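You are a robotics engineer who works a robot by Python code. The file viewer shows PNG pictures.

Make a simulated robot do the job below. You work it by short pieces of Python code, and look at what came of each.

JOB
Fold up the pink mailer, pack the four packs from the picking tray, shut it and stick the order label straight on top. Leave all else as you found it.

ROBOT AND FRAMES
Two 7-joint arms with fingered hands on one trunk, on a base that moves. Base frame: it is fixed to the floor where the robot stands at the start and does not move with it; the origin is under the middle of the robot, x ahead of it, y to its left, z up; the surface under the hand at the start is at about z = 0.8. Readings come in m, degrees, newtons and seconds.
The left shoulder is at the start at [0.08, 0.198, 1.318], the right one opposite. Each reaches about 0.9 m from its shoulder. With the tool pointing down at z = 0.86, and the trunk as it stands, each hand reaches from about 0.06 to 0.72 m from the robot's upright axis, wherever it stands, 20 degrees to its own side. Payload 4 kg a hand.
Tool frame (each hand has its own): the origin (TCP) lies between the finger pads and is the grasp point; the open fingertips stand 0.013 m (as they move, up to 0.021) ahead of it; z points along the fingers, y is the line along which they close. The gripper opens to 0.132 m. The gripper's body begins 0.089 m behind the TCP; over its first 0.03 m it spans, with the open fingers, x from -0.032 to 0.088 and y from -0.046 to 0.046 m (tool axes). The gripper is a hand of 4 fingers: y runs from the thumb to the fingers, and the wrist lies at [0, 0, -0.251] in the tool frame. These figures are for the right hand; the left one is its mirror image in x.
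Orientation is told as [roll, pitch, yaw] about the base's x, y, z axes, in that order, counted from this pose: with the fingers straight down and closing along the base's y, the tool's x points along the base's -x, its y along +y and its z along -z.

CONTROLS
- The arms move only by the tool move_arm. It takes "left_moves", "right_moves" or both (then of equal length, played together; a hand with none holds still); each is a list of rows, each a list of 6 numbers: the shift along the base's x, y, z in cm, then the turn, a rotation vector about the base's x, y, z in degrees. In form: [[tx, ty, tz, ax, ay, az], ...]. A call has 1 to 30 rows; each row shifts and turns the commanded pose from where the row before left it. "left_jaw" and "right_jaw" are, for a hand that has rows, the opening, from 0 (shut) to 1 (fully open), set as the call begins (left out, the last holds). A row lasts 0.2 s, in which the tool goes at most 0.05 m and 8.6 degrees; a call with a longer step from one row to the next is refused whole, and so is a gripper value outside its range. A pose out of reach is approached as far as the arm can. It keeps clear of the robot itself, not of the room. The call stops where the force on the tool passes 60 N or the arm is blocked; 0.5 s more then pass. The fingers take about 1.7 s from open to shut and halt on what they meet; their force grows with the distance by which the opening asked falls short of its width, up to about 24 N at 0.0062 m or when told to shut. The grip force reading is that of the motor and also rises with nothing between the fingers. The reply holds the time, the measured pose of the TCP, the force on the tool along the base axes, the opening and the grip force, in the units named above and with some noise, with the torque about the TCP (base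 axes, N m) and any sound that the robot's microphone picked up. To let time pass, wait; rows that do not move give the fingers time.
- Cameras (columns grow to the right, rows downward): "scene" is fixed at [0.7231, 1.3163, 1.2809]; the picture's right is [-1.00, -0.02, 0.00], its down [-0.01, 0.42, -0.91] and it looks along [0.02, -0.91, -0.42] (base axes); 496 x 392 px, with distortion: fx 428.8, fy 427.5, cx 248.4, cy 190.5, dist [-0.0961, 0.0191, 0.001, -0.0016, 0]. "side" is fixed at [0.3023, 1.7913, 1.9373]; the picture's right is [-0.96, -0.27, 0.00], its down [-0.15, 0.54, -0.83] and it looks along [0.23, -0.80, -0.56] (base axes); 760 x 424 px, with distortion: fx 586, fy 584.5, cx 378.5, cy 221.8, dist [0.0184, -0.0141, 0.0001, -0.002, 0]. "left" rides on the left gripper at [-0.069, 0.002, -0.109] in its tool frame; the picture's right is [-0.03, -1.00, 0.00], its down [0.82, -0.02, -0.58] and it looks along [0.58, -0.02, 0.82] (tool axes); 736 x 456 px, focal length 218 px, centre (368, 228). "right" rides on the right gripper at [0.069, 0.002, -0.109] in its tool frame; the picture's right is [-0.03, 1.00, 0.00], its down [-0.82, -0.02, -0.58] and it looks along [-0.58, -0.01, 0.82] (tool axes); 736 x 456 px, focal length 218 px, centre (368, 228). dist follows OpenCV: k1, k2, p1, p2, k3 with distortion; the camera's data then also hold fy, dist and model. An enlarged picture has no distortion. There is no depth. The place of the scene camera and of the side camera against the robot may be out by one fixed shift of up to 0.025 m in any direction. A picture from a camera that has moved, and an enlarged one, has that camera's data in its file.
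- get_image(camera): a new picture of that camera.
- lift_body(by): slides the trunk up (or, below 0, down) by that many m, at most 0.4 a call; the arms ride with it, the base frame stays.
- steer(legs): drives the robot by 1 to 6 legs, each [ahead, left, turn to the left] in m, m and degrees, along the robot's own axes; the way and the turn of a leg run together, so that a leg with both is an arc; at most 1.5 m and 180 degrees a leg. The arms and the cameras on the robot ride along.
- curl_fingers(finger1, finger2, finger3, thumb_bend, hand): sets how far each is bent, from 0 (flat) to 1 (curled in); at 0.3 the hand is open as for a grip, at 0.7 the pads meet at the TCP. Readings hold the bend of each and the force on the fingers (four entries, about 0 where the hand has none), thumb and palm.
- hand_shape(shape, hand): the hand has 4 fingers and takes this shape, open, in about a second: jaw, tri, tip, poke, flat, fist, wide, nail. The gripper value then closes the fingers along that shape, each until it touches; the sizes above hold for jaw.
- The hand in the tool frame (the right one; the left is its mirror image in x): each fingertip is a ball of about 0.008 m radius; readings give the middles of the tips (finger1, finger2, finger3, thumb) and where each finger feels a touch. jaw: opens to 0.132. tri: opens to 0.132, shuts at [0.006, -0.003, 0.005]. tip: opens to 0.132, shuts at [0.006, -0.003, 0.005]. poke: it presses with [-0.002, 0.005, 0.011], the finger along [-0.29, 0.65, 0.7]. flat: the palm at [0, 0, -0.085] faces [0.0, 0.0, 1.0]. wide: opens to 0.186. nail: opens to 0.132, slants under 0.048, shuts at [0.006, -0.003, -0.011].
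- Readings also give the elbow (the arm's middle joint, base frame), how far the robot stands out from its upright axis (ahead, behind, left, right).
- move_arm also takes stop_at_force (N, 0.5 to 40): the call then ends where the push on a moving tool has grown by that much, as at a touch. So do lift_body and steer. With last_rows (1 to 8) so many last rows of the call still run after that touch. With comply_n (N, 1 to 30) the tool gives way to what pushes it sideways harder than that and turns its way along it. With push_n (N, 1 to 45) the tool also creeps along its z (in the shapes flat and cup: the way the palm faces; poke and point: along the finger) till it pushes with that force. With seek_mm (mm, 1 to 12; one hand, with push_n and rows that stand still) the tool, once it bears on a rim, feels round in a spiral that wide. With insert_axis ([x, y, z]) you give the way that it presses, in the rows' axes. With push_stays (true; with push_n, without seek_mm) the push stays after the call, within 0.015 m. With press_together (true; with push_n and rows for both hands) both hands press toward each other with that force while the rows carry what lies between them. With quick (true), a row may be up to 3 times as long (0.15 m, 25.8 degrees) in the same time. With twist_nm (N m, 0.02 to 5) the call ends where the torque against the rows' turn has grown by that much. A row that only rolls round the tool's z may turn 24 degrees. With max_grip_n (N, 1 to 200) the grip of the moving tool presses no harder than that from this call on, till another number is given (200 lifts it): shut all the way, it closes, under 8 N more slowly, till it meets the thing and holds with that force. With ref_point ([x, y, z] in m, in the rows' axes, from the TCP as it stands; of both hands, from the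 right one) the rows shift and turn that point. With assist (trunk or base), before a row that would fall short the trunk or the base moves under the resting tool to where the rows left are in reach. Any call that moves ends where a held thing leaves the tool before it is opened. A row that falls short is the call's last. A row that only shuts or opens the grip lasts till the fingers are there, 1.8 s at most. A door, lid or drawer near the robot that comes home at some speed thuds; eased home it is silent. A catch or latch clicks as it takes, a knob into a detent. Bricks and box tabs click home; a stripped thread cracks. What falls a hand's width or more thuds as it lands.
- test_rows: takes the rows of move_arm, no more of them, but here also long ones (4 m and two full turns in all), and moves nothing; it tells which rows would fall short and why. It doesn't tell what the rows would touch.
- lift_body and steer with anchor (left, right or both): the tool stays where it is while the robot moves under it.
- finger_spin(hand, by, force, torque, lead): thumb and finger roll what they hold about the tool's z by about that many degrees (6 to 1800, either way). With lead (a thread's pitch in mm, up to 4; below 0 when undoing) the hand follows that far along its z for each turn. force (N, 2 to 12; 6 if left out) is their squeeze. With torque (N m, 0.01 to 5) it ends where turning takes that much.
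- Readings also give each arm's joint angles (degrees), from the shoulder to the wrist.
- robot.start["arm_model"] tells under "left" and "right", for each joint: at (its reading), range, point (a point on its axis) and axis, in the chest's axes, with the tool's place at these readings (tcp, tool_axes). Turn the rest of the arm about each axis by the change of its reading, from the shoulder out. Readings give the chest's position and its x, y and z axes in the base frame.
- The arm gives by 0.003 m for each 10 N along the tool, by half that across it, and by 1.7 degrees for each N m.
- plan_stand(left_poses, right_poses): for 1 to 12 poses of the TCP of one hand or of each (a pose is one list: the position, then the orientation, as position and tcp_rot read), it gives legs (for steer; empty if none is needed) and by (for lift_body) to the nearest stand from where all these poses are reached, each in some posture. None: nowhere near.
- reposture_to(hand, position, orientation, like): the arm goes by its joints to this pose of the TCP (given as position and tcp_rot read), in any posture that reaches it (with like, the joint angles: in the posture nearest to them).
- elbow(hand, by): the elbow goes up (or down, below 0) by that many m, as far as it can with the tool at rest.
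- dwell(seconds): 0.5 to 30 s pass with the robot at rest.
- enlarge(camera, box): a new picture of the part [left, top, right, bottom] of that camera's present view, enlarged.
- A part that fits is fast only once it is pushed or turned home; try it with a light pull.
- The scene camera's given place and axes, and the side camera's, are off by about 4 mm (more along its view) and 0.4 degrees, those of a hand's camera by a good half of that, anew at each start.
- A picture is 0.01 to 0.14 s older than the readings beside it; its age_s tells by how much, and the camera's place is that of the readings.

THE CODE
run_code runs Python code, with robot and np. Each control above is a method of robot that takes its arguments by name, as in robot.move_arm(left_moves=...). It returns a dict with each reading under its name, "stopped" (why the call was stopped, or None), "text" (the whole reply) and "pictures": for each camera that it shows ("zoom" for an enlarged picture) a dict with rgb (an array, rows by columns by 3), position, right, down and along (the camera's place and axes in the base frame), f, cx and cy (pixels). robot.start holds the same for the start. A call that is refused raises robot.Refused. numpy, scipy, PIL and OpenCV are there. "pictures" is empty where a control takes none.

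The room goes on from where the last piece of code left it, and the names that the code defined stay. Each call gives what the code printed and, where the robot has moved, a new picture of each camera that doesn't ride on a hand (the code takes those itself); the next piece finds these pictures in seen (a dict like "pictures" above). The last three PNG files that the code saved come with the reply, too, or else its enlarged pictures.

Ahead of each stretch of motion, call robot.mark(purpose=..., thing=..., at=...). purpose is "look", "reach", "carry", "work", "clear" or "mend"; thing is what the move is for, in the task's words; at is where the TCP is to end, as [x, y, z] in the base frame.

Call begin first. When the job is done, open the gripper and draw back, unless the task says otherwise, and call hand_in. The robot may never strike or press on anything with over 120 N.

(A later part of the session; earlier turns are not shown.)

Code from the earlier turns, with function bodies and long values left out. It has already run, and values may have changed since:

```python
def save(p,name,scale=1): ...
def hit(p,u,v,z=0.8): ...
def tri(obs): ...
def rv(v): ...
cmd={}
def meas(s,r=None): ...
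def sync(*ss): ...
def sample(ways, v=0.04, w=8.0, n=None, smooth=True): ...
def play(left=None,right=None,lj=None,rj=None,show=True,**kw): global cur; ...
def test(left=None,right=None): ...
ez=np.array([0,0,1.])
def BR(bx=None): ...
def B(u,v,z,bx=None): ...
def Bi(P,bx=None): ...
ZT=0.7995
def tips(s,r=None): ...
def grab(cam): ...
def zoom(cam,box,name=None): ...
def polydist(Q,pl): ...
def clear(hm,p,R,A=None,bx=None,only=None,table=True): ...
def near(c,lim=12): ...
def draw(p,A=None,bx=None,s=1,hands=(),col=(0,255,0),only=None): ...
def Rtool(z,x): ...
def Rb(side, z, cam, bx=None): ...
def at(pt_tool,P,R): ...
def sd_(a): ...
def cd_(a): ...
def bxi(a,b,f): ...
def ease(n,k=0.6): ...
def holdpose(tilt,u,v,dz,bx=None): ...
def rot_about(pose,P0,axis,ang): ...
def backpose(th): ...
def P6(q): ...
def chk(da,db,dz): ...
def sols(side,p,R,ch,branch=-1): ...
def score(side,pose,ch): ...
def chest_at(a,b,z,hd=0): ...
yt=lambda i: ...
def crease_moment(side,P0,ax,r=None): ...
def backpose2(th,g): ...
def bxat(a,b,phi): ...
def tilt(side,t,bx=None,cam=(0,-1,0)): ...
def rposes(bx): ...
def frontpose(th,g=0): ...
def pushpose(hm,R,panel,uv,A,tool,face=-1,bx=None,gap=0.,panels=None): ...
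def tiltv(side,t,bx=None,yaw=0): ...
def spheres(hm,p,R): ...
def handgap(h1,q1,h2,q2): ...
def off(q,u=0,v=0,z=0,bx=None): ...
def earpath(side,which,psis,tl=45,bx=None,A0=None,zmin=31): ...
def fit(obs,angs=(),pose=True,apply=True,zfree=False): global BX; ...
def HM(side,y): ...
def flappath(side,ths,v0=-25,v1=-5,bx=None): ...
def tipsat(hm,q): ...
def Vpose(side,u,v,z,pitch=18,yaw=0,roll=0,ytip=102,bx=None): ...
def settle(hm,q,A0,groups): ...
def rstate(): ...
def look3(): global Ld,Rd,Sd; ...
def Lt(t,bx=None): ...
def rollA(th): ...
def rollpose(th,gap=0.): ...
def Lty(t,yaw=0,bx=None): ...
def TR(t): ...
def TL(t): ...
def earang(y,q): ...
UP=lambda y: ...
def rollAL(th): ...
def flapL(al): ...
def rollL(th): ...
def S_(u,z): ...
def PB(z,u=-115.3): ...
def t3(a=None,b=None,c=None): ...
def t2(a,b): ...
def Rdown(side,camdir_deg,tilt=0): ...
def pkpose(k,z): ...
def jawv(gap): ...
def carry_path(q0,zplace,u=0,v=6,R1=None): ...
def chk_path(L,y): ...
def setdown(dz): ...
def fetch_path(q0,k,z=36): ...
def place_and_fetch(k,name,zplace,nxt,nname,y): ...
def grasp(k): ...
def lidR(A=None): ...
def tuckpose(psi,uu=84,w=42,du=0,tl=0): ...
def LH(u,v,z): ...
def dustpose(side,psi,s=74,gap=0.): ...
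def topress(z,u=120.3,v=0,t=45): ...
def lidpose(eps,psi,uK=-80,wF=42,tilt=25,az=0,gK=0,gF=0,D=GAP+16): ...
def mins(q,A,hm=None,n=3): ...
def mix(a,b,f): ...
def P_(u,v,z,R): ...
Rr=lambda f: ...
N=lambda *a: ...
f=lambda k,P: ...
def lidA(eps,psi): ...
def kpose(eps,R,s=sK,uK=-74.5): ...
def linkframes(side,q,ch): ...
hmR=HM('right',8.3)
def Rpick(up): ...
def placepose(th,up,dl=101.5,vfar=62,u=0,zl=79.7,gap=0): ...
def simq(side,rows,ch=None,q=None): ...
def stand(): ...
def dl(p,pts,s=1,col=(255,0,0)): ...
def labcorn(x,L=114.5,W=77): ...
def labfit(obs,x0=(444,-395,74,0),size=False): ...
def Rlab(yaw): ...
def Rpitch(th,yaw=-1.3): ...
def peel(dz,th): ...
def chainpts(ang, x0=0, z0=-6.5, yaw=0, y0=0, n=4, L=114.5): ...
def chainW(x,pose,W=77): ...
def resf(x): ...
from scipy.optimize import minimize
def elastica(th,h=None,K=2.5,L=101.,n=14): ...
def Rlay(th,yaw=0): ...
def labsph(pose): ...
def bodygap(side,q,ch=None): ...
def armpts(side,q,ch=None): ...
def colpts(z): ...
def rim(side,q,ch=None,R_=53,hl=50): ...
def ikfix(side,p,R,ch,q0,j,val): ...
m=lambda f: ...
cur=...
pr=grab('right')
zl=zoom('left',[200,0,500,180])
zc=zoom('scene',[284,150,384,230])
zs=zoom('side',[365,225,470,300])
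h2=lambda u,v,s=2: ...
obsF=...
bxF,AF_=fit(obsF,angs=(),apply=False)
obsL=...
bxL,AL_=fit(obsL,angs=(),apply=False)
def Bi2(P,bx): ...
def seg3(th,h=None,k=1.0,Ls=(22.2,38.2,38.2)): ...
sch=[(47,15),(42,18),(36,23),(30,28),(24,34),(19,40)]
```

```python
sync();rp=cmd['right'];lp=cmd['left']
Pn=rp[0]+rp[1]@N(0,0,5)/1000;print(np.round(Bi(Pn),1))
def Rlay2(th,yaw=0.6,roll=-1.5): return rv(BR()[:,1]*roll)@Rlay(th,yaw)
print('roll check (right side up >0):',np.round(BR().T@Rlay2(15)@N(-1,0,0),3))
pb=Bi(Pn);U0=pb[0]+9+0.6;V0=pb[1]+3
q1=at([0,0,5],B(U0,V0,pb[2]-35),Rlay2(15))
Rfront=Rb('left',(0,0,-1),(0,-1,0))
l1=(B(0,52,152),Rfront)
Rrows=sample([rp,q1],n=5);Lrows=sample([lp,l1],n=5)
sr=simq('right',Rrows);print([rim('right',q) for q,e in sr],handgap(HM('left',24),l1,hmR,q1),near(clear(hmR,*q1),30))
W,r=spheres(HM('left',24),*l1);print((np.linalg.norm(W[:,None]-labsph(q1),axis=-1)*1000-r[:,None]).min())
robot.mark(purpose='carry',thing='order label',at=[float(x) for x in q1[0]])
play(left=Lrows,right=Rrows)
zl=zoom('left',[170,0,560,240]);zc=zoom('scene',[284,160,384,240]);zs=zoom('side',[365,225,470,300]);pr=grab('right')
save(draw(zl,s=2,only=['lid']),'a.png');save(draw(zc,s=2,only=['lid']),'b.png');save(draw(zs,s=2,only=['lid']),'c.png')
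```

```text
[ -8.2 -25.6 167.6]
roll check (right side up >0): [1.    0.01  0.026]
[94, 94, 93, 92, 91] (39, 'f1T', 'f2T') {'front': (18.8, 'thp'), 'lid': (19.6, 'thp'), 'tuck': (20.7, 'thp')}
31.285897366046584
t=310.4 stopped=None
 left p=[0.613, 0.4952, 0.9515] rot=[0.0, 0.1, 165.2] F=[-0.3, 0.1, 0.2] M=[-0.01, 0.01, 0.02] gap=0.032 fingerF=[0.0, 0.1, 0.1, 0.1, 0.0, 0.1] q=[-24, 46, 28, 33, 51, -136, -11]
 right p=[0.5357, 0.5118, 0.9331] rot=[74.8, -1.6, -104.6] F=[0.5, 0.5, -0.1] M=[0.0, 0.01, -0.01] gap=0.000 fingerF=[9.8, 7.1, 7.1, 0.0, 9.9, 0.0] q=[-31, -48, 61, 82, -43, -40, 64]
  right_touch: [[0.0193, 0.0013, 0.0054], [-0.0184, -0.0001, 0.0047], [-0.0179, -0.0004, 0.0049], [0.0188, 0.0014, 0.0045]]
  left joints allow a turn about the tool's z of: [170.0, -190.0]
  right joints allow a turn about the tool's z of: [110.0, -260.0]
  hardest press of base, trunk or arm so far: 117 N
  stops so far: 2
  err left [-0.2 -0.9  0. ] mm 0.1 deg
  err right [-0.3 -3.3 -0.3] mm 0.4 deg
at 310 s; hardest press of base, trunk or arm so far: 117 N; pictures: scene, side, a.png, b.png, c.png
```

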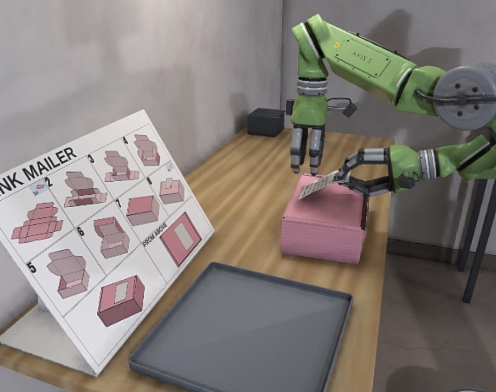

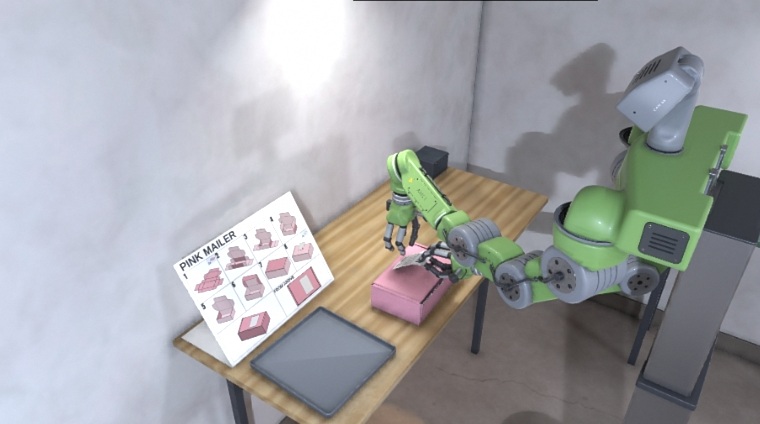

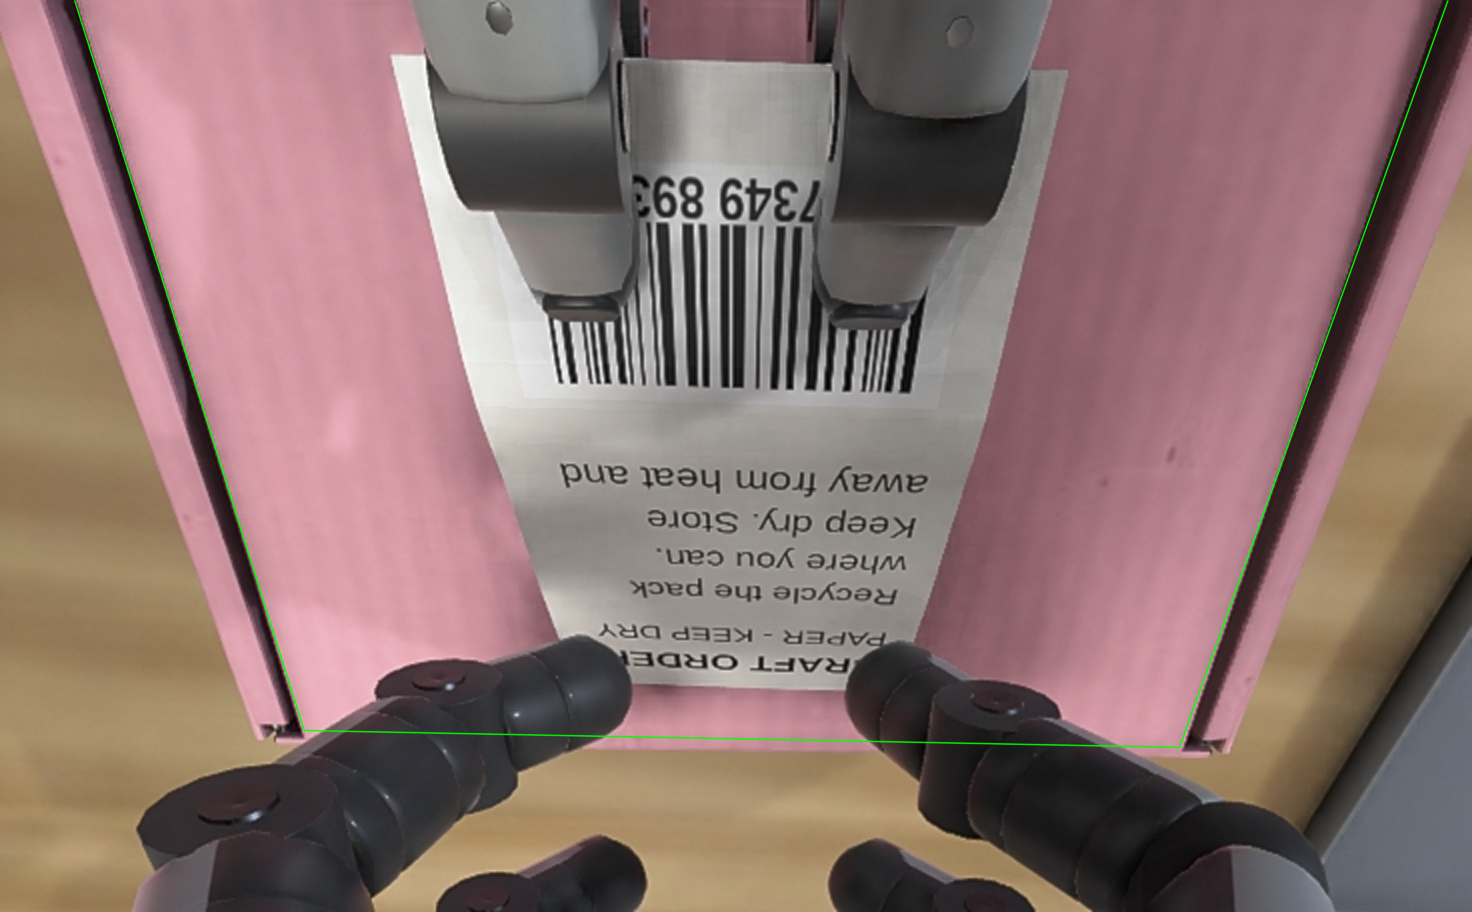

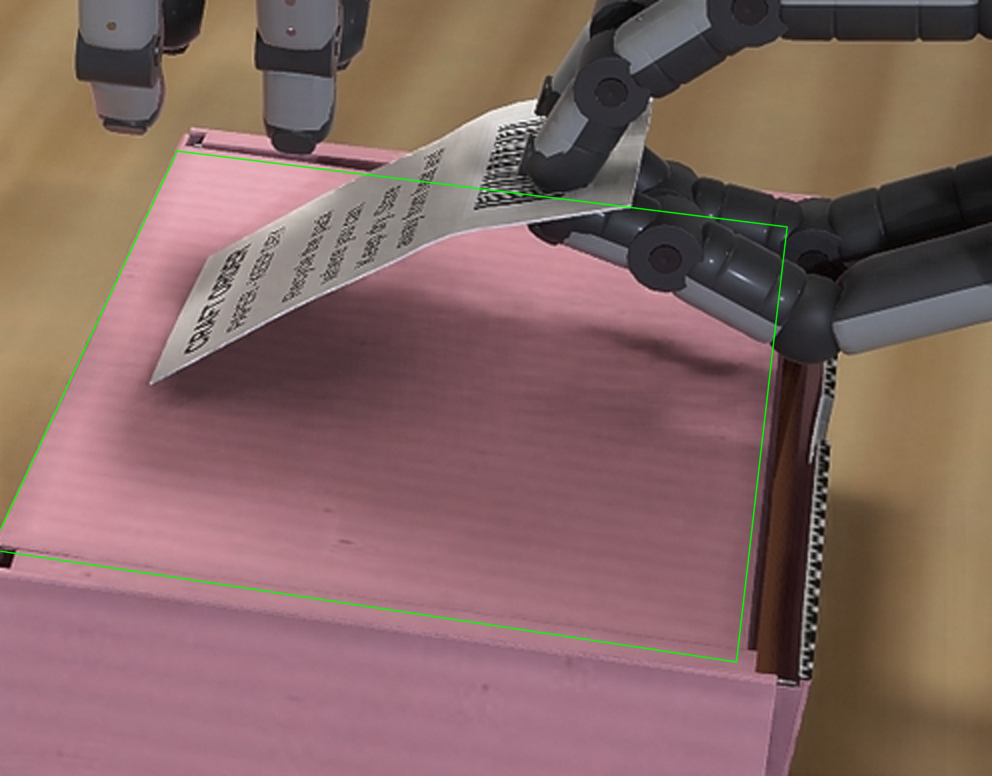

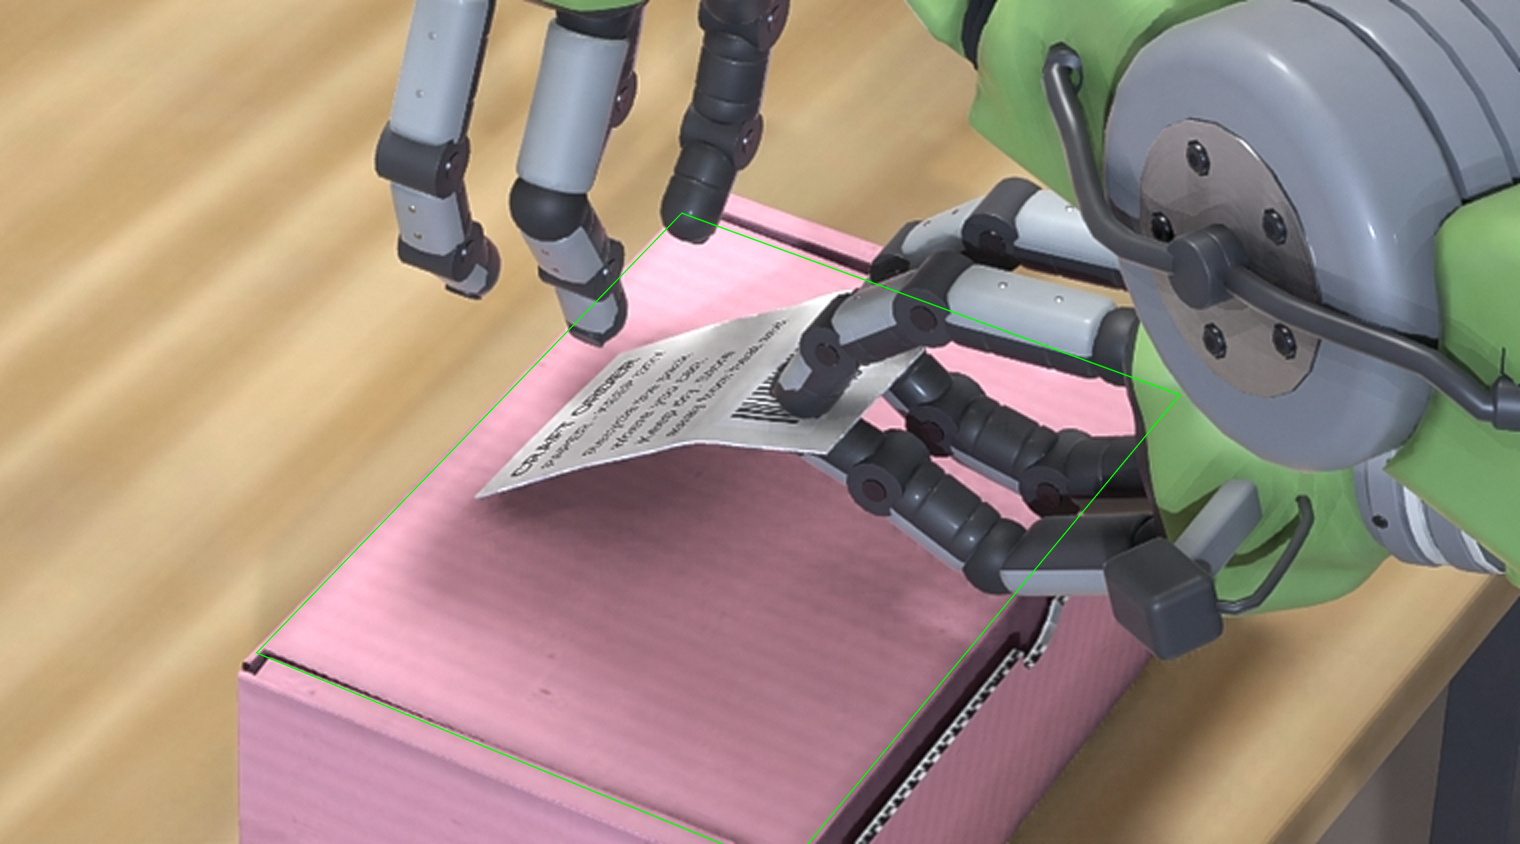

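```python
obsL=[(zl,N(*h2(278,739)),'back',(117,153,-0.5)),(zl,N(*h2(1210,755)),'back',(-117,153,-0.5)),(zl,N(*h2(261,724)),'sR',(197.5,73.5,-1.5)),(zl,N(*h2(1231,739)),'sL',(-197.5,73.5,-1.5))]
bxL,_=fit(obsL,angs=(),apply=False)
for nm,ob in dict(FL=[(zc,*h2(150,384)),(zs,*h2(475,497))],FR=[(zc,*h2(209,257)),(zs,*h2(620,355))],NL=[(zc,*h2(632,206)),(zs,*h2(826,454))],NL3=[(zc,*h2(632,206)),(zs,*h2(826,454)),(zl,*h2(1068,70))]).items():
    X,r=tri(ob);print(nm,np.round(Bi2(X,bxF),1),np.round(Bi2(X,bxL),1),r)
for z in (137,139,141):
    a=Bi2(hit(zl,*h2(1068,70),ZT+z/1000),bxL);b=Bi2(hit(zl,*h2(392,54),ZT+z/1000),bxL);print('near',z,np.round(a,1),np.round(b,1),'yaw %.1f'%np.degrees(np.arctan2(b[1]-a[1],b[0]-a[0])))
for z in (92,95):
    a=Bi2(hit(zl,*h2(915,640),ZT+z/1000),bxL);b=Bi2(hit(zl,*h2(557,640),ZT+z/1000),bxL);print('sides',z,np.round(a,1),np.round(b,1))
for z in (85,87):
    a=Bi2(hit(zl,*h2(845,690),ZT+z/1000),bxL);b=Bi2(hit(zl,*h2(634,685),ZT+z/1000),bxL);print('far',z,np.round(a,1),np.round(b,1),'yaw %.1f'%np.degrees(np.arctan2(b[1]-a[1],b[0]-a[0])))
for uv in [(304,735),(78,0),(1183,750),(1447,0)]: print(np.round(Bi2(hit(zl,*h2(*uv),ZT+0.078),bxL),1))
print(np.round(Bi(meas('right')[0]+meas('right')[1]@N(0,0,5)/1000),1))
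```

```text
box [136.1 273.5] phi -2.7 moved [-0.7  2.1] 0.2 deg  {} res [ 1.3  0.3 -0.7  0.1 -0.7 -0.4  0.4 -0.2]
FL [-35.8  61.5  83. ] [-32.7  58.3  83. ] [array([-0.7, -1. ]), array([0.2, 1. ])]
FR [38.5 60.9 81.4] [41.5 57.2 81.4] [array([-0.3, -0.5]), array([-0.1,  0.5])]
NL [-36.  -37.9 138.5] [-33.6 -41.1 138.5] [array([-0.4, -0.6]), array([-0. ,  0.7])]
NL3 [-35.  -36.5 137.6] [-32.6 -39.6 137.6] [array([-4.,  0.]), array([-1.8,  0.1]), array([  0.7, -14.6])]
near 137 [-33.2 -37.4 137. ] [ 42.3 -37.2 137. ] yaw 0.2
near 139 [-32.6 -37.1 139. ] [ 41.6 -36.9 139. ] yaw 0.2
near 141 [-32.1 -36.8 141. ] [ 41.  -36.6 141. ] yaw 0.2
sides 92 [-35.1  45.5  92. ] [42. 47. 92.]
sides 95 [-34.4  44.4  95. ] [41.4 45.8 95. ]
far 85 [-22.   60.4  85. ] [27.1 60.1 85. ] yaw -0.4
far 87 [-21.7  59.5  87. ] [26.8 59.2 87. ] yaw -0.4
[111.3  78.   78. ]
[108.9 -51.1  78. ]
[-110.3   78.3   78. ]
[-108.2  -55.5   78. ]
[  4.7 -22.1 132.3]
at 310 s; hardest press of base, trunk or arm so far: 117 N; pictures: none, as the robot has not moved
```

```python
sync();rp=cmd['right'];lp=cmd['left'];pb=Bi(rp[0]+rp[1]@N(0,0,5)/1000)
U1=pb[0]-3;V1=pb[1]+0.5
ways=[rp,at([0,0,5],B(U1,V1,130.5),Rlay2(15,0.4,-1.5)),at([0,0,5],B(U1,V1-0.3,127),Rlay2(15.5,0.4,-1.2))]
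for hh,th,dv,ro in [(42,18.5,3.4,-.9),(36,23,6,-.6),(30,28,7.6,-.3),(24,34,8.2,0),(19.5,40,8.3,0)]:
    ways.append(at([0,0,5],B(U1,V1-dv,78.6+hh),Rlay2(th,0.4,ro)))
Rrows=sample([ways[0],ways[1]],n=2)+sample(ways[1:],v=0.005,w=4)
l2=at([0,0,5],B(0.5,35,104),Rfront)
Lrows=[lp]*2+sample([lp,(B(0.5,46,140),Rfront),(l2[0]+N(0,0,0.012),Rfront),l2],n=len(Rrows)-2)
sr=simq('right',Rrows);ok=True
for rq,l,(q,e) in zip(Rrows,Lrows,sr):
    c=clear(hmR,*rq);hg=handgap(HM('left',24),l,hmR,rq);print(np.round(Bi(rq[0])),rim('right',q),min(v[0] for v in c.values()),hg,np.round(Bi(l[0])))
    if hg[0]<15 or rim('right',q)<40: ok=False
if ok:
    robot.mark(purpose='carry',thing='order label (lay it on the lid)',at=[float(x) for x in ways[-1][0]])
    play(left=Lrows,right=Rrows)
    print(np.round([Bi(t) for t in tips('right')],1),np.round([Bi(t) for t in tips('left')],1))
    zl=zoom('left',[130,20,610,320]);zc=zoom('scene',[284,160,384,240]);zs=zoom('side',[365,225,470,300])
    LT=[B(38,61.2,79.6),B(-38,61.2,79.6),B(-38,-53.3,78.2),B(38,-53.3,78.2)]
    save(dl(zl,LT,2),'a.png');save(dl(zc,LT,2),'b.png');save(dl(zs,LT,2),'c.png')
```

```text
[  3. -27. 133.] 91 17.7 (38, 'f1T', 'f2T') [  1.  52. 152.]
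[  2. -26. 132.] 92 16.8 (38, 'f1T', 'f2T') [  1.  52. 152.]
[  2. -27. 127.] 92 13.1 (36, 'f1T', 'f2T') [  1.  49. 147.]
[  2. -29. 123.] 91 10.5 (35, 'f1T', 'f2T') [  1.  47. 141.]
[  2. -31. 119.] 91 9.2 (34, 'f1T', 'f2T') [  0.  44. 136.]
[  2. -33. 114.] 90 8.5 (31, 'f1T', 'f2T') [  0.  40. 131.]
[  2. -34. 110.] 89 8.3 (28, 'f1T', 'f2T') [  0.  36. 126.]
[  2. -34. 107.] 88 8.6 (27, 'f1T', 'f2T') [  0.  35. 121.]
[  2. -34. 104.] 86 8.2 (26, 'f1T', 'f2T') [  0.  35. 115.]
[  2. -34. 101.] 85 5.9 (26, 'f1T', 'f2T') [  0.  35. 109.]
t=312.9 stopped=None
 left p=[0.5963, 0.4998, 0.9068] rot=[0.1, 0.1, 165.2] F=[-0.1, 0.4, -0.1] M=[0.03, 0.01, 0.0] gap=0.032 fingerF=[0.0, 0.0, 0.1, 0.0, 0.0, 0.0] q=[-25, 39, 29, 37, 49, -132, -13]
 right p=[0.5322, 0.5183, 0.901] rot=[50.3, 0.2, -104.1] F=[-0.1, -0.1, 0.5] M=[-0.01, -0.02, 0.01] gap=0.000 fingerF=[10.0, 7.2, 7.1, 0.0, 9.7, 0.0] q=[-27, -49, 79, 71, -4, -65, 45]
  right_touch: [[0.0189, 0.0, 0.0042], [-0.0181, -0.0008, 0.0049], [-0.0184, -0.0008, 0.0043], [0.0193, 0.0008, 0.0051]]
  left joints allow a turn about the tool's z of: [160.0, -190.0]
  right joints allow a turn about the tool's z of: [120.0, -210.0]
  hardest press of base, trunk or arm so far: 117 N
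  stops so far: 2
  err left [-0.3 -0.2 -1.7] mm 0.2 deg
  err right [2.3 1.9 0.2] mm 0.5 deg
[[-18.3 -23.9 102.3]
 [ 17.4 -24.5 102.5]
 [ 17.4 -32.   93.7]
 [-19.4 -30.7  95.1]] [[ 24.9  16.7 102. ]
 [ 25.5  53.5 102.5]
 [-23.2  52.6 100.7]
 [-23.1  17.  102.9]]
at 313 s; hardest press of base, trunk or arm so far: 117 N; pictures: scene, side, a.png, b.png, c.png
```

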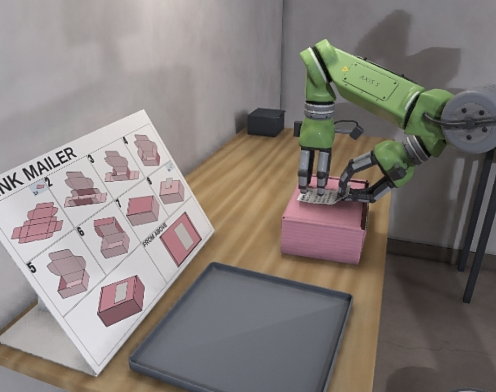

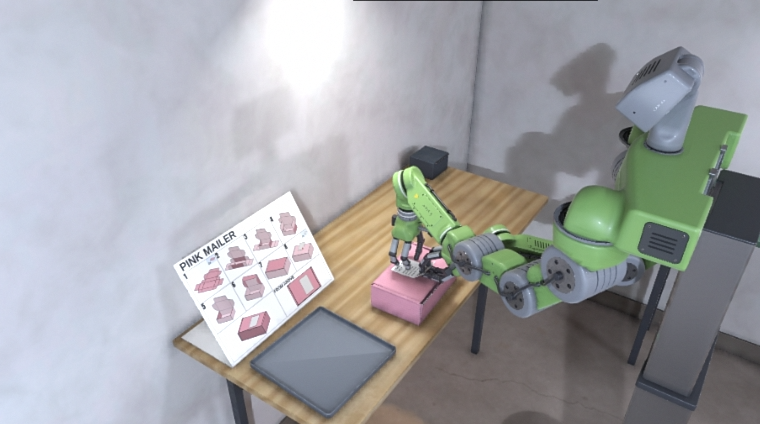

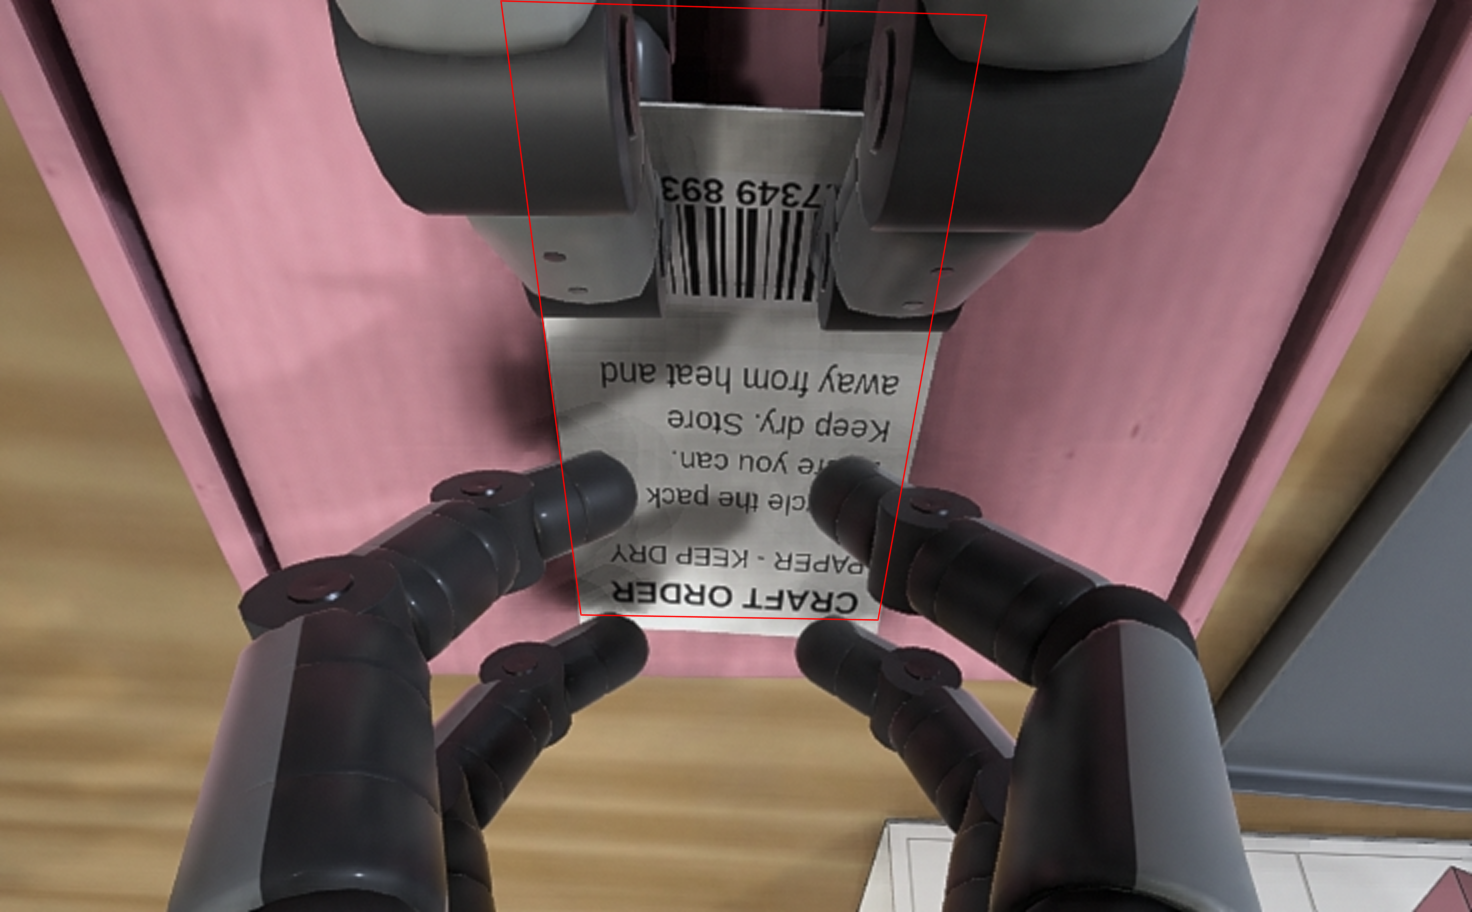

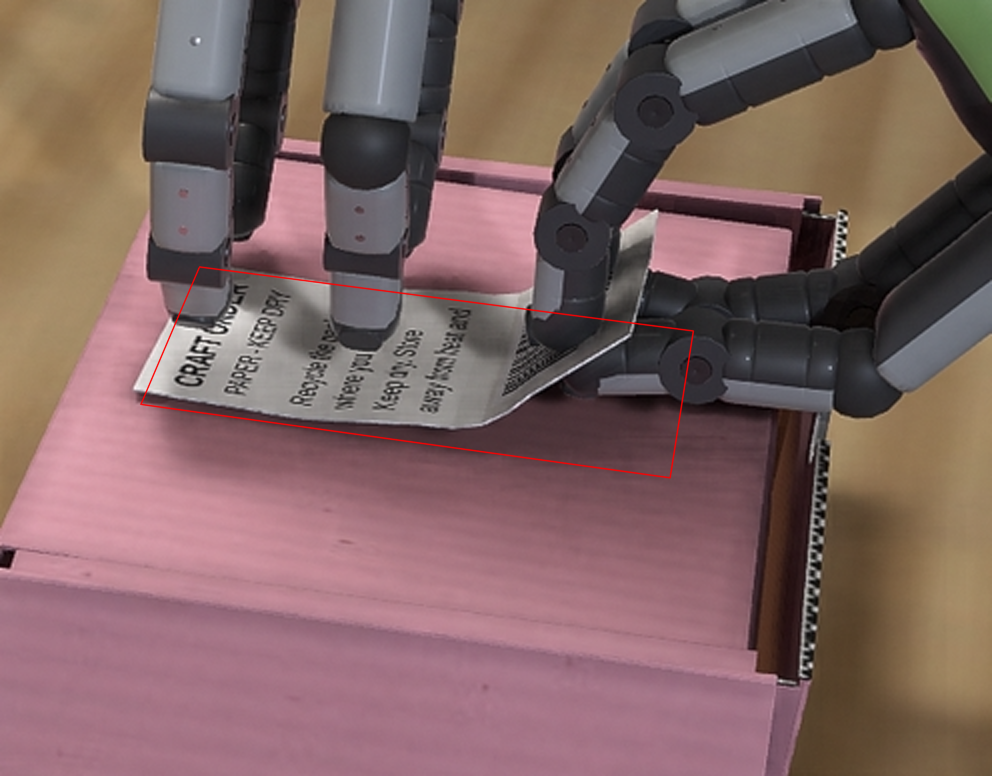

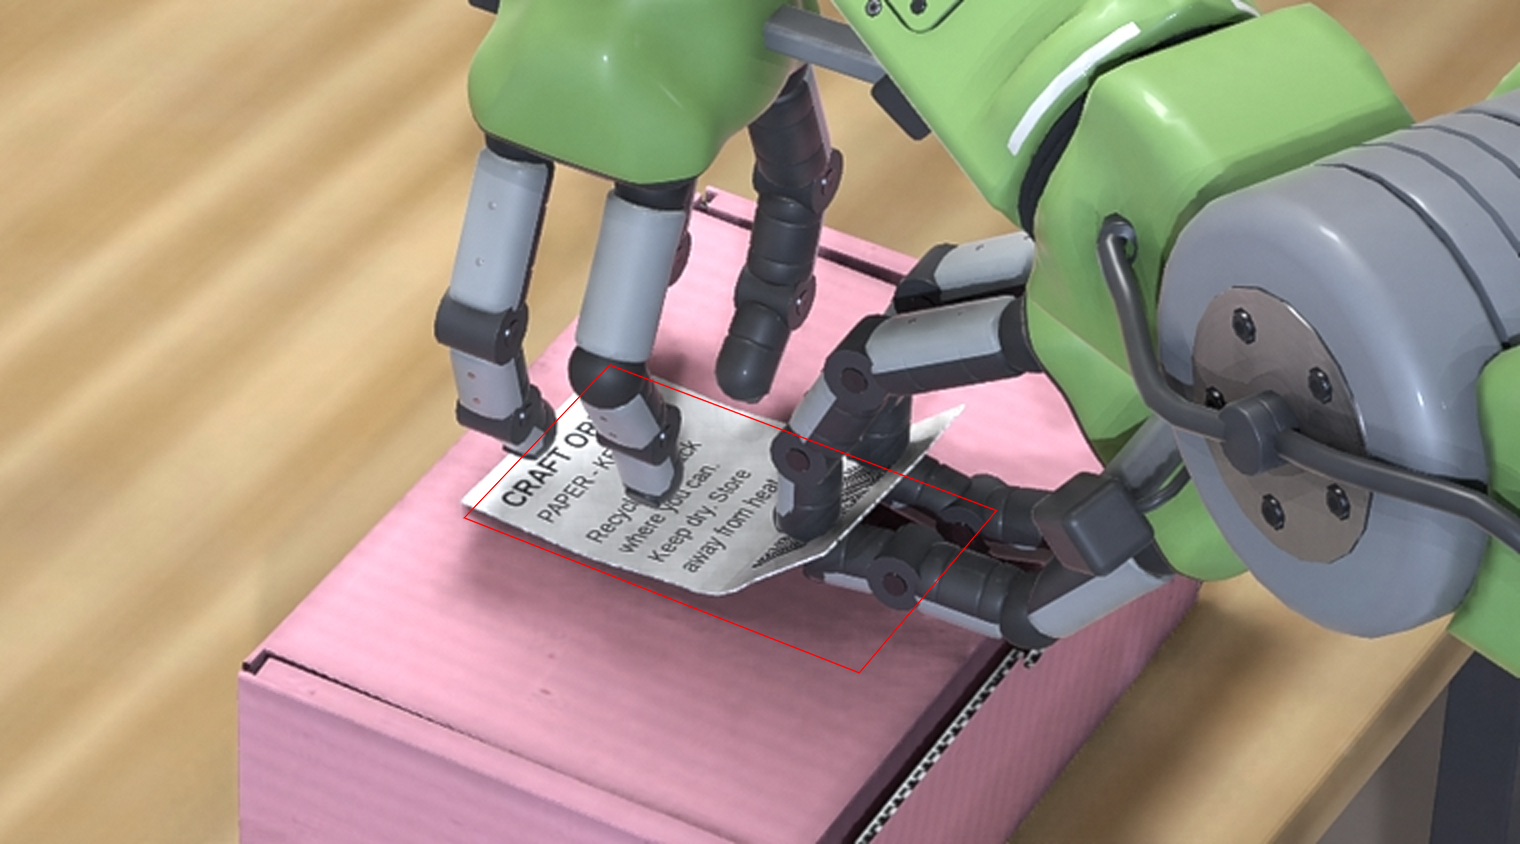

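```python
sync('left');lp=cmd['left'];l3=off(lp,z=-10);l4=off(lp,z=-19.5)
robot.mark(purpose='work',thing='order label (press it on)',at=[float(x) for x in off(lp,z=-15)[0]])
play(left=sample([lp,l3],n=2)+sample([l3,l4],n=4)+[l4]*2,stop_at_force=12)
print(np.round([Bi(t) for t in tips('left')],1),cur['right_wrist_force'])
zl=zoom('left',[130,20,610,320]);zc=zoom('scene',[284,160,384,240]);zs=zoom('side',[365,225,470,300])
save(dl(zl,LT,2),'a.png');save(dl(zc,LT,2),'b.png')
```

```text
t=315.0 stopped=None
 left p=[0.5962, 0.4983, 0.895] rot=[0.0, 0.3, 165.2] F=[-1.7, 0.1, 9.7] M=[0.21, 0.05, 0.04] gap=0.033 fingerF=[1.2, 0.4, 3.2, 0.0, 5.4, 0.0] q=[-25, 40, 27, 37, 46, -130, -15]
  left_mean force: [-0.84, 0.7, 9.83]
  left_touch: [[-0.0231, 0.0243, 0.0137], [0.023, 0.0245, 0.0149], [0.0232, -0.0237, 0.0145], [-0.0229, -0.0257, 0.0143]]
  right_mean force: [1.88, -0.36, -2.24]
  right_touch: [[0.019, 0.0011, 0.0034], [-0.0178, -0.001, 0.0052], [-0.0185, -0.0012, 0.0061], [0.0174, 0.0004, 0.0053]]
  left joints allow a turn about the tool's z of: [160.0, -190.0]
  hardest press of base, trunk or arm so far: 117 N
  stops so far: 2
  err left [-0.1 -1.5  7.7] mm 0.2 deg
[[ 26.3  17.   90.1]
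 [ 27.   53.8  90.7]
 [-21.9  54.   90.2]
 [-22.   16.2  90.5]] [2.4, -0.3, -2.2]
at 315 s; hardest press of base, trunk or arm so far: 117 N; pictures: scene, side, a.png, b.png
```

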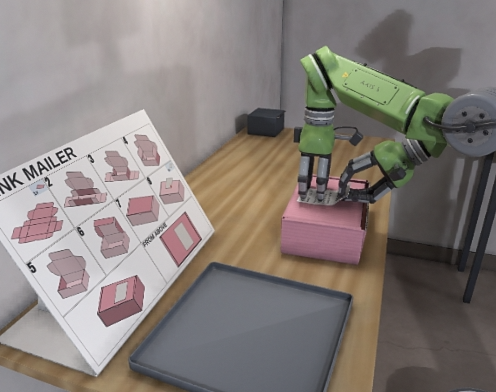

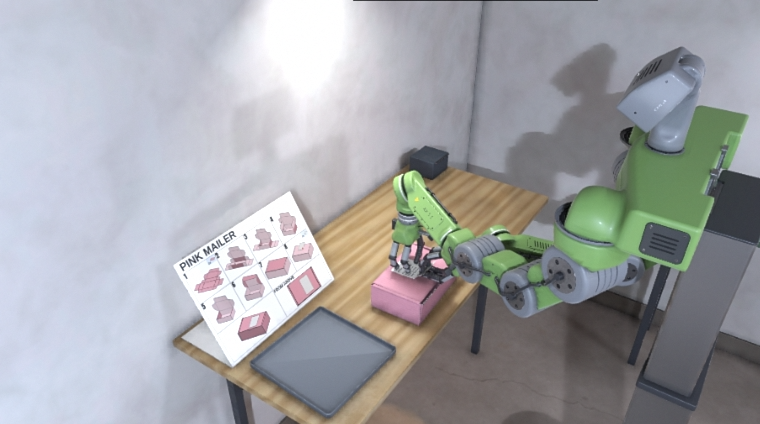

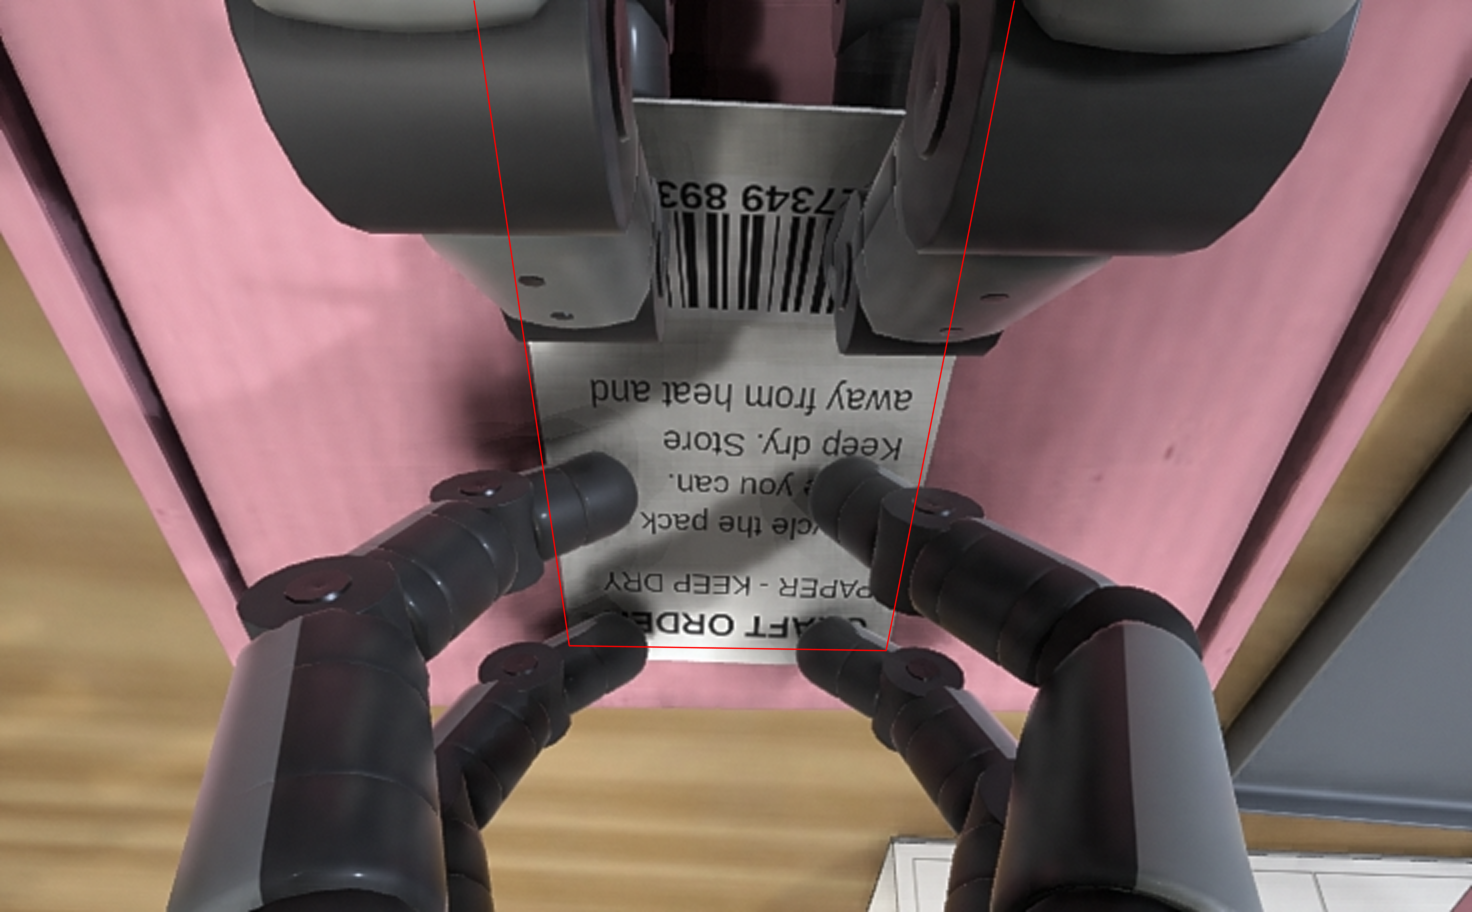

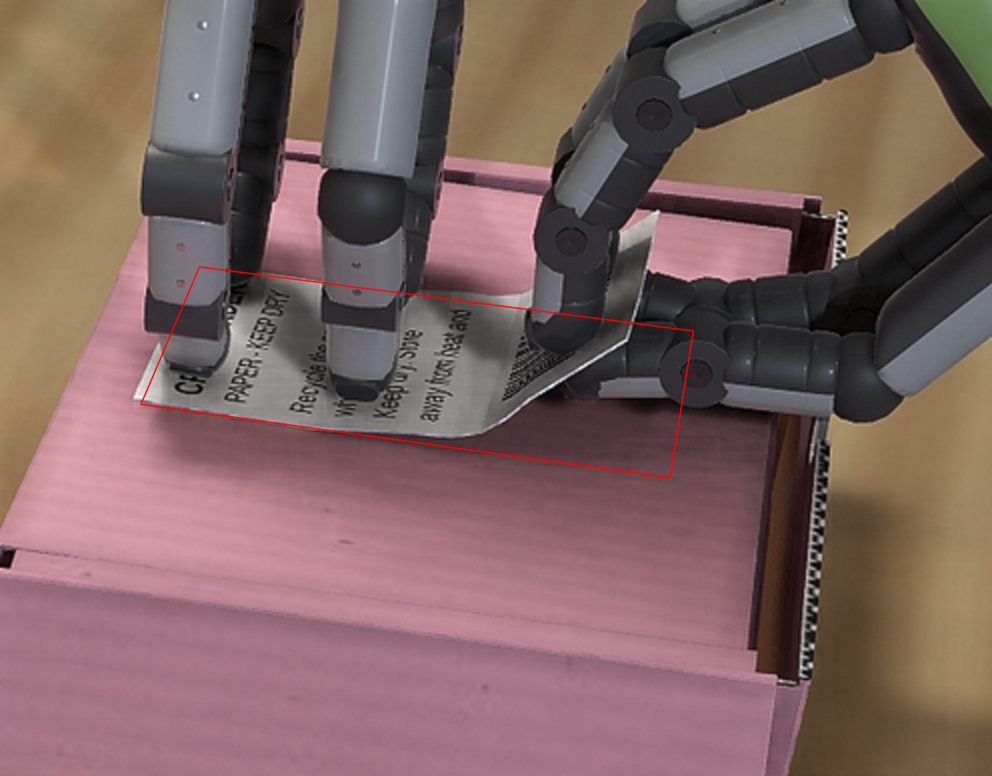

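```python
sync('right');rp=cmd['right'];lp=cmd['left'];lm=meas('left');pb=Bi(rp[0]);print(np.round(pb))
Wr=[rp,(B(pb[0],pb[1]-28,pb[2]+11),rp[1],0.009),(B(45,pb[1]-40,pb[2]+24),Rlay(44),0.025),(B(120,-55,145),Rlay(58),0.03),(B(200,-20,165),Rlay(75),0.03)]
Rrows=[rp]*2+sample(Wr,w=6)
hmRo=HM('right',12)
sr=simq('right',Rrows);ql=N(*cur['left_joint angles'])
for rq,(q,e) in zip(Rrows,sr):
    c=clear(hmRo,*rq);k=min(c,key=lambda k:c[k][0])
    aa=np.linalg.norm(armpts('right',q)[:,None]-armpts('left',ql),axis=-1).min()*1000
    print(np.round(Bi(rq[0])),np.round(q).astype(int),'col',rim('right',q),k,c[k][:2],handgap(HM('left',24),lm,hmRo,rq),'arms %.0f'%aa)
r=test(right=Rrows)
```

```text
[ -1. -33. 102.]
[ -1. -33. 102.] [-27 -48  79  70  -4 -65  46] col 85 lid (3.7, 'f3T') (22, 'thm', 'f1T') arms 124
[ -1. -33. 102.] [-27 -48  79  70  -4 -65  46] col 85 lid (3.7, 'f3T') (22, 'thm', 'f1T') arms 124
[ -3. -40. 104.] [-28 -50  79  72  -4 -65  47] col 87 lid (5.7, 'f3T') (23, 'cam', 'f2p') arms 124
[ -3. -48. 107.] [-29 -52  80  73  -5 -66  48] col 88 lid (9.1, 'f3T') (24, 'cam', 'f2p') arms 126
[ -1. -57. 111.] [-29 -54  81  76  -5 -67  48] col 89 lid (13.4, 'f3T') (24, 'cam', 'f2p') arms 128
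[  8. -67. 117.] [-28 -57  82  78  -2 -69  47] col 87 lid (18.8, 'f3T') (25, 'cam', 'f1p') arms 134
[ 36. -73. 124.] [-23 -61  84  81   4 -71  41] col 77 front (25.7, 'f3T') (22, 'cam', 'f1p') arms 151
[ 62. -69. 131.] [-16 -60  89  79  12 -77  36] col 63 front (33.5, 'f3T') (27, 'cam', 'f1p') arms 164
[ 91. -62. 138.] [-10 -57  93  73  21 -86  31] col 48 sR (38.4, 'f3T') (46, 'cam', 'f1p') arms 177
[120. -55. 145.] [ -4 -49  94  68  29 -97  30] col 33 sR (47.2, 'thT') (59, 'cam', 'cam') arms 192
[148. -46. 152.] [   1  -39   94   61   37 -109   31] col 21 sR (54.3, 'thT') (66, 'cam', 'cam') arms 204
[174. -34. 159.] [   5  -28   94   50   42 -117   32] col 30 sR (69.9, 'thT') (82, 'cam', 'cam') arms 213
[200. -20. 165.] [   7  -15   93   37   46 -124   34] col 66 sR (90.5, 'thT') (86, 'wrist', 'cam') arms 221
every row is in reach
right fingertips at the last pose, as now bent (base frame): [[0.503, 0.338, 0.961], [0.492, 0.303, 0.961], [0.482, 0.306, 0.958], [0.493, 0.341, 0.959]]
at 315 s; hardest press of base, trunk or arm so far: 117 N; pictures: scene, side
```

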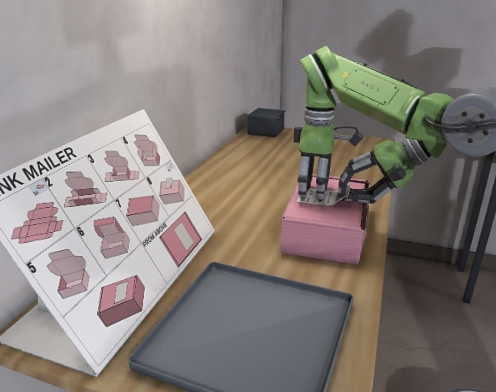

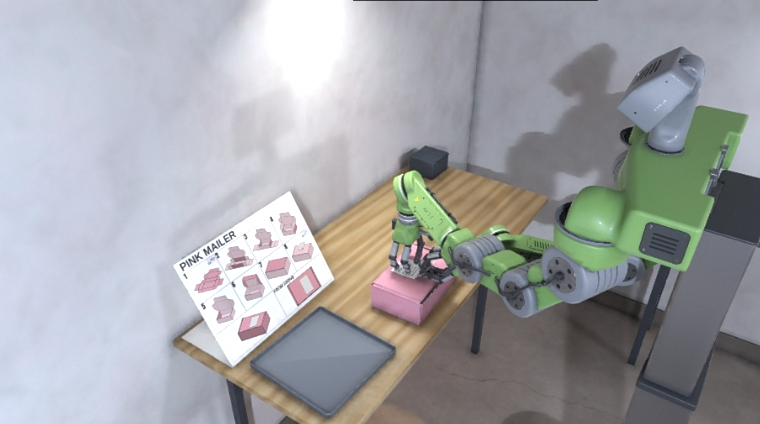

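```python
Wr=[rp,(B(pb[0],pb[1]-28,pb[2]+11),rp[1],0.009),(B(45,pb[1]-40,pb[2]+22),Rlay(41,-8),0.025),(B(120,-65,140),Rlay(42,-22),0.03),(B(190,-55,150),Rlay(42,-35),0.03)]
Rrows=[rp]*2+sample(Wr,w=6)
sr=simq('right',Rrows)
l5=at([0,0,5],B(0.5,-19,88),Rfront);l5u=off(l5,z=15)
ql5=simq('left',sample([lm,l5u,l5],n=6))[-1][0]
for rq,(q,e) in zip(Rrows,sr):
    c=clear(hmRo,*rq);k=min(c,key=lambda k:c[k][0])
    aa=np.linalg.norm(armpts('right',q)[:,None]-armpts('left',ql),axis=-1).min()*1000
    print(np.round(Bi(rq[0])),np.round(q).astype(int),'col',rim('right',q),k,c[k][:2],handgap(HM('left',24),lm,hmRo,rq),'arms %.0f'%aa)
print('second press',handgap(HM('left',24),l5,hmRo,Rrows[-1]),np.linalg.norm(armpts('right',sr[-1][0])[:,None]-armpts('left',ql5),axis=-1).min()*1000,np.round(ql5),rim('left',ql5))
r=test(right=Rrows)
```

```text
[ -1. -33. 102.] [-27 -48  79  70  -4 -65  46] col 85 lid (3.7, 'f3T') (22, 'thm', 'f1T') arms 124
[ -1. -33. 102.] [-27 -48  79  70  -4 -65  46] col 85 lid (3.7, 'f3T') (22, 'thm', 'f1T') arms 124
[ -3. -40. 104.] [-28 -49  79  71  -4 -65  47] col 87 lid (5.9, 'f3T') (23, 'cam', 'f2p') arms 123
[ -3. -47. 107.] [-29 -51  80  73  -5 -66  48] col 88 lid (9.0, 'f3T') (23, 'cam', 'f2p') arms 125
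[ -2. -55. 111.] [-29 -54  80  75  -5 -67  48] col 89 lid (12.7, 'f3T') (24, 'cam', 'f2p') arms 128
[  3. -64. 115.] [-30 -56  81  77  -6 -69  51] col 90 lid (16.9, 'f3T') (26, 'cam', 'f2p') arms 129
[ 27. -71. 120.] [-28 -58  82  79  -6 -72  54] col 88 front (22.2, 'f3T') (22, 'cam', 'f1p') arms 139
[ 53. -73. 126.] [-26 -59  83  80  -6 -74  57] col 83 front (27.6, 'f3T') (27, 'cam', 'f1p') arms 148
[ 80. -70. 132.] [-23 -59  84  80  -7 -77  59] col 78 front (33.8, 'f3T') (41, 'cam', 'f1p') arms 155
[108. -67. 138.] [-20 -58  85  79  -6 -80  61] col 72 sR (37.3, 'f3T') (50, 'cam', 'cam') arms 164
[135. -63. 143.] [-17 -57  86  78  -6 -82  63] col 65 sR (41.8, 'thT') (42, 'cam', 'cam') arms 172
[163. -59. 147.] [-14 -55  87  76  -7 -84  65] col 58 sR (51.3, 'thT') (43, 'cam', 'cam') arms 179
[190. -55. 150.] [-11 -52  87  73  -7 -86  68] col 51 sR (62.1, 'thp') (54, 'cam', 'cam') arms 185
second press (32, 'palm', 'cam') 167.8368847030017 [ -28.   23.   41.   45.   54. -140.   -6.] 144
every row is in reach
right fingertips at the last pose, as now bent (base frame): [[0.478, 0.346, 0.951], [0.45, 0.324, 0.95], [0.446, 0.329, 0.942], [0.474, 0.353, 0.943]]
at 315 s; hardest press of base, trunk or arm so far: 117 N; pictures: scene, side
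```

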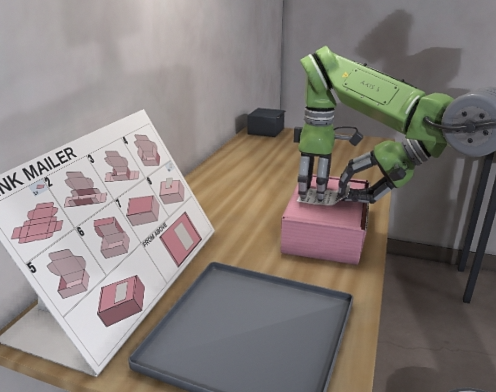

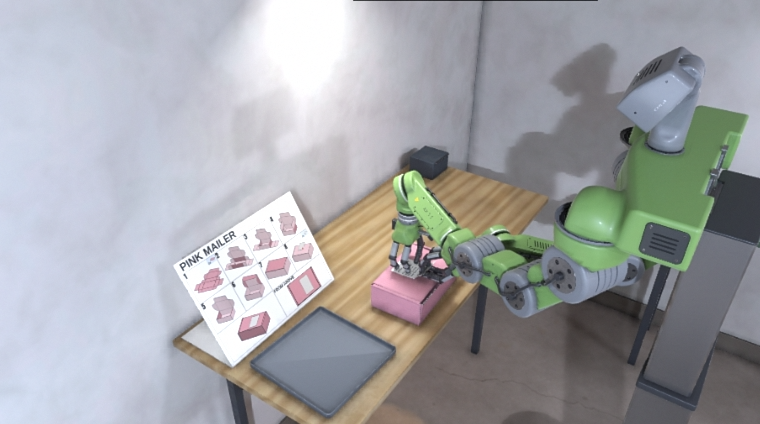

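```python
Wr[1]=(B(pb[0]+5,pb[1]-28,pb[2]+11),rp[1],0.009)
Rrows=[rp]*2+sample(Wr,w=6)
l4b=off(rot_about(lp,lp[0]-ez*0.005,BR()[:,0],-0.8),z=-5)
robot.mark(purpose='clear',thing='order label (let go of its near end)',at=[float(x) for x in Rrows[-1][0]])
play(left=sample([lp,l4b],n=3),right=Rrows[:6],rj=jawv(8))
zl=zoom('left',[130,0,610,320]);zc=zoom('scene',[284,160,384,240])
save(dl(zl,LT,2),'a.png');save(dl(zc,LT,2),'b.png')
```

```text
t=316.7 stopped=None
 left p=[0.5968, 0.4976, 0.895] rot=[0.1, -0.7, 165.1] F=[-6.3, 0.2, 20.2] M=[0.03, 0.23, -0.03] gap=0.032 fingerF=[5.1, 6.5, 0.0, 0.0, 7.8, 0.0] q=[-25, 41, 26, 36, 47, -130, -15]
 right p=[0.5007, 0.5194, 0.9109] rot=[50.1, 0.2, -105.3] F=[8.1, -1.2, -5.9] M=[0.01, -0.08, 0.05] gap=0.009 fingerF=[0.0, 0.0, 0.4, 0.1, 1.1, 0.0] q=[-29, -55, 80, 79, -4, -68, 49]
  left_touch: [[-0.0201, 0.0224, 0.0139], [0.0141, 0.0229, 0.0149], None, [-0.0189, -0.0265, 0.0142]]
  right_touch: [None, None, [-0.018, -0.0063, 0.0056], [0.0151, -0.0061, 0.0054]]
  left joints allow a turn about the tool's z of: [160.0, -190.0]
  right joints allow a turn about the tool's z of: [120.0, -220.0]
  hardest press of base, trunk or arm so far: 117 N
  stops so far: 2
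  err left [ 0.4 -2.2 12.7] mm 0.1 deg
  err right [ 0.8  0.3 -3. ] mm 0.3 deg
at 317 s; hardest press of base, trunk or arm so far: 117 N; pictures: scene, side, a.png, b.png
```

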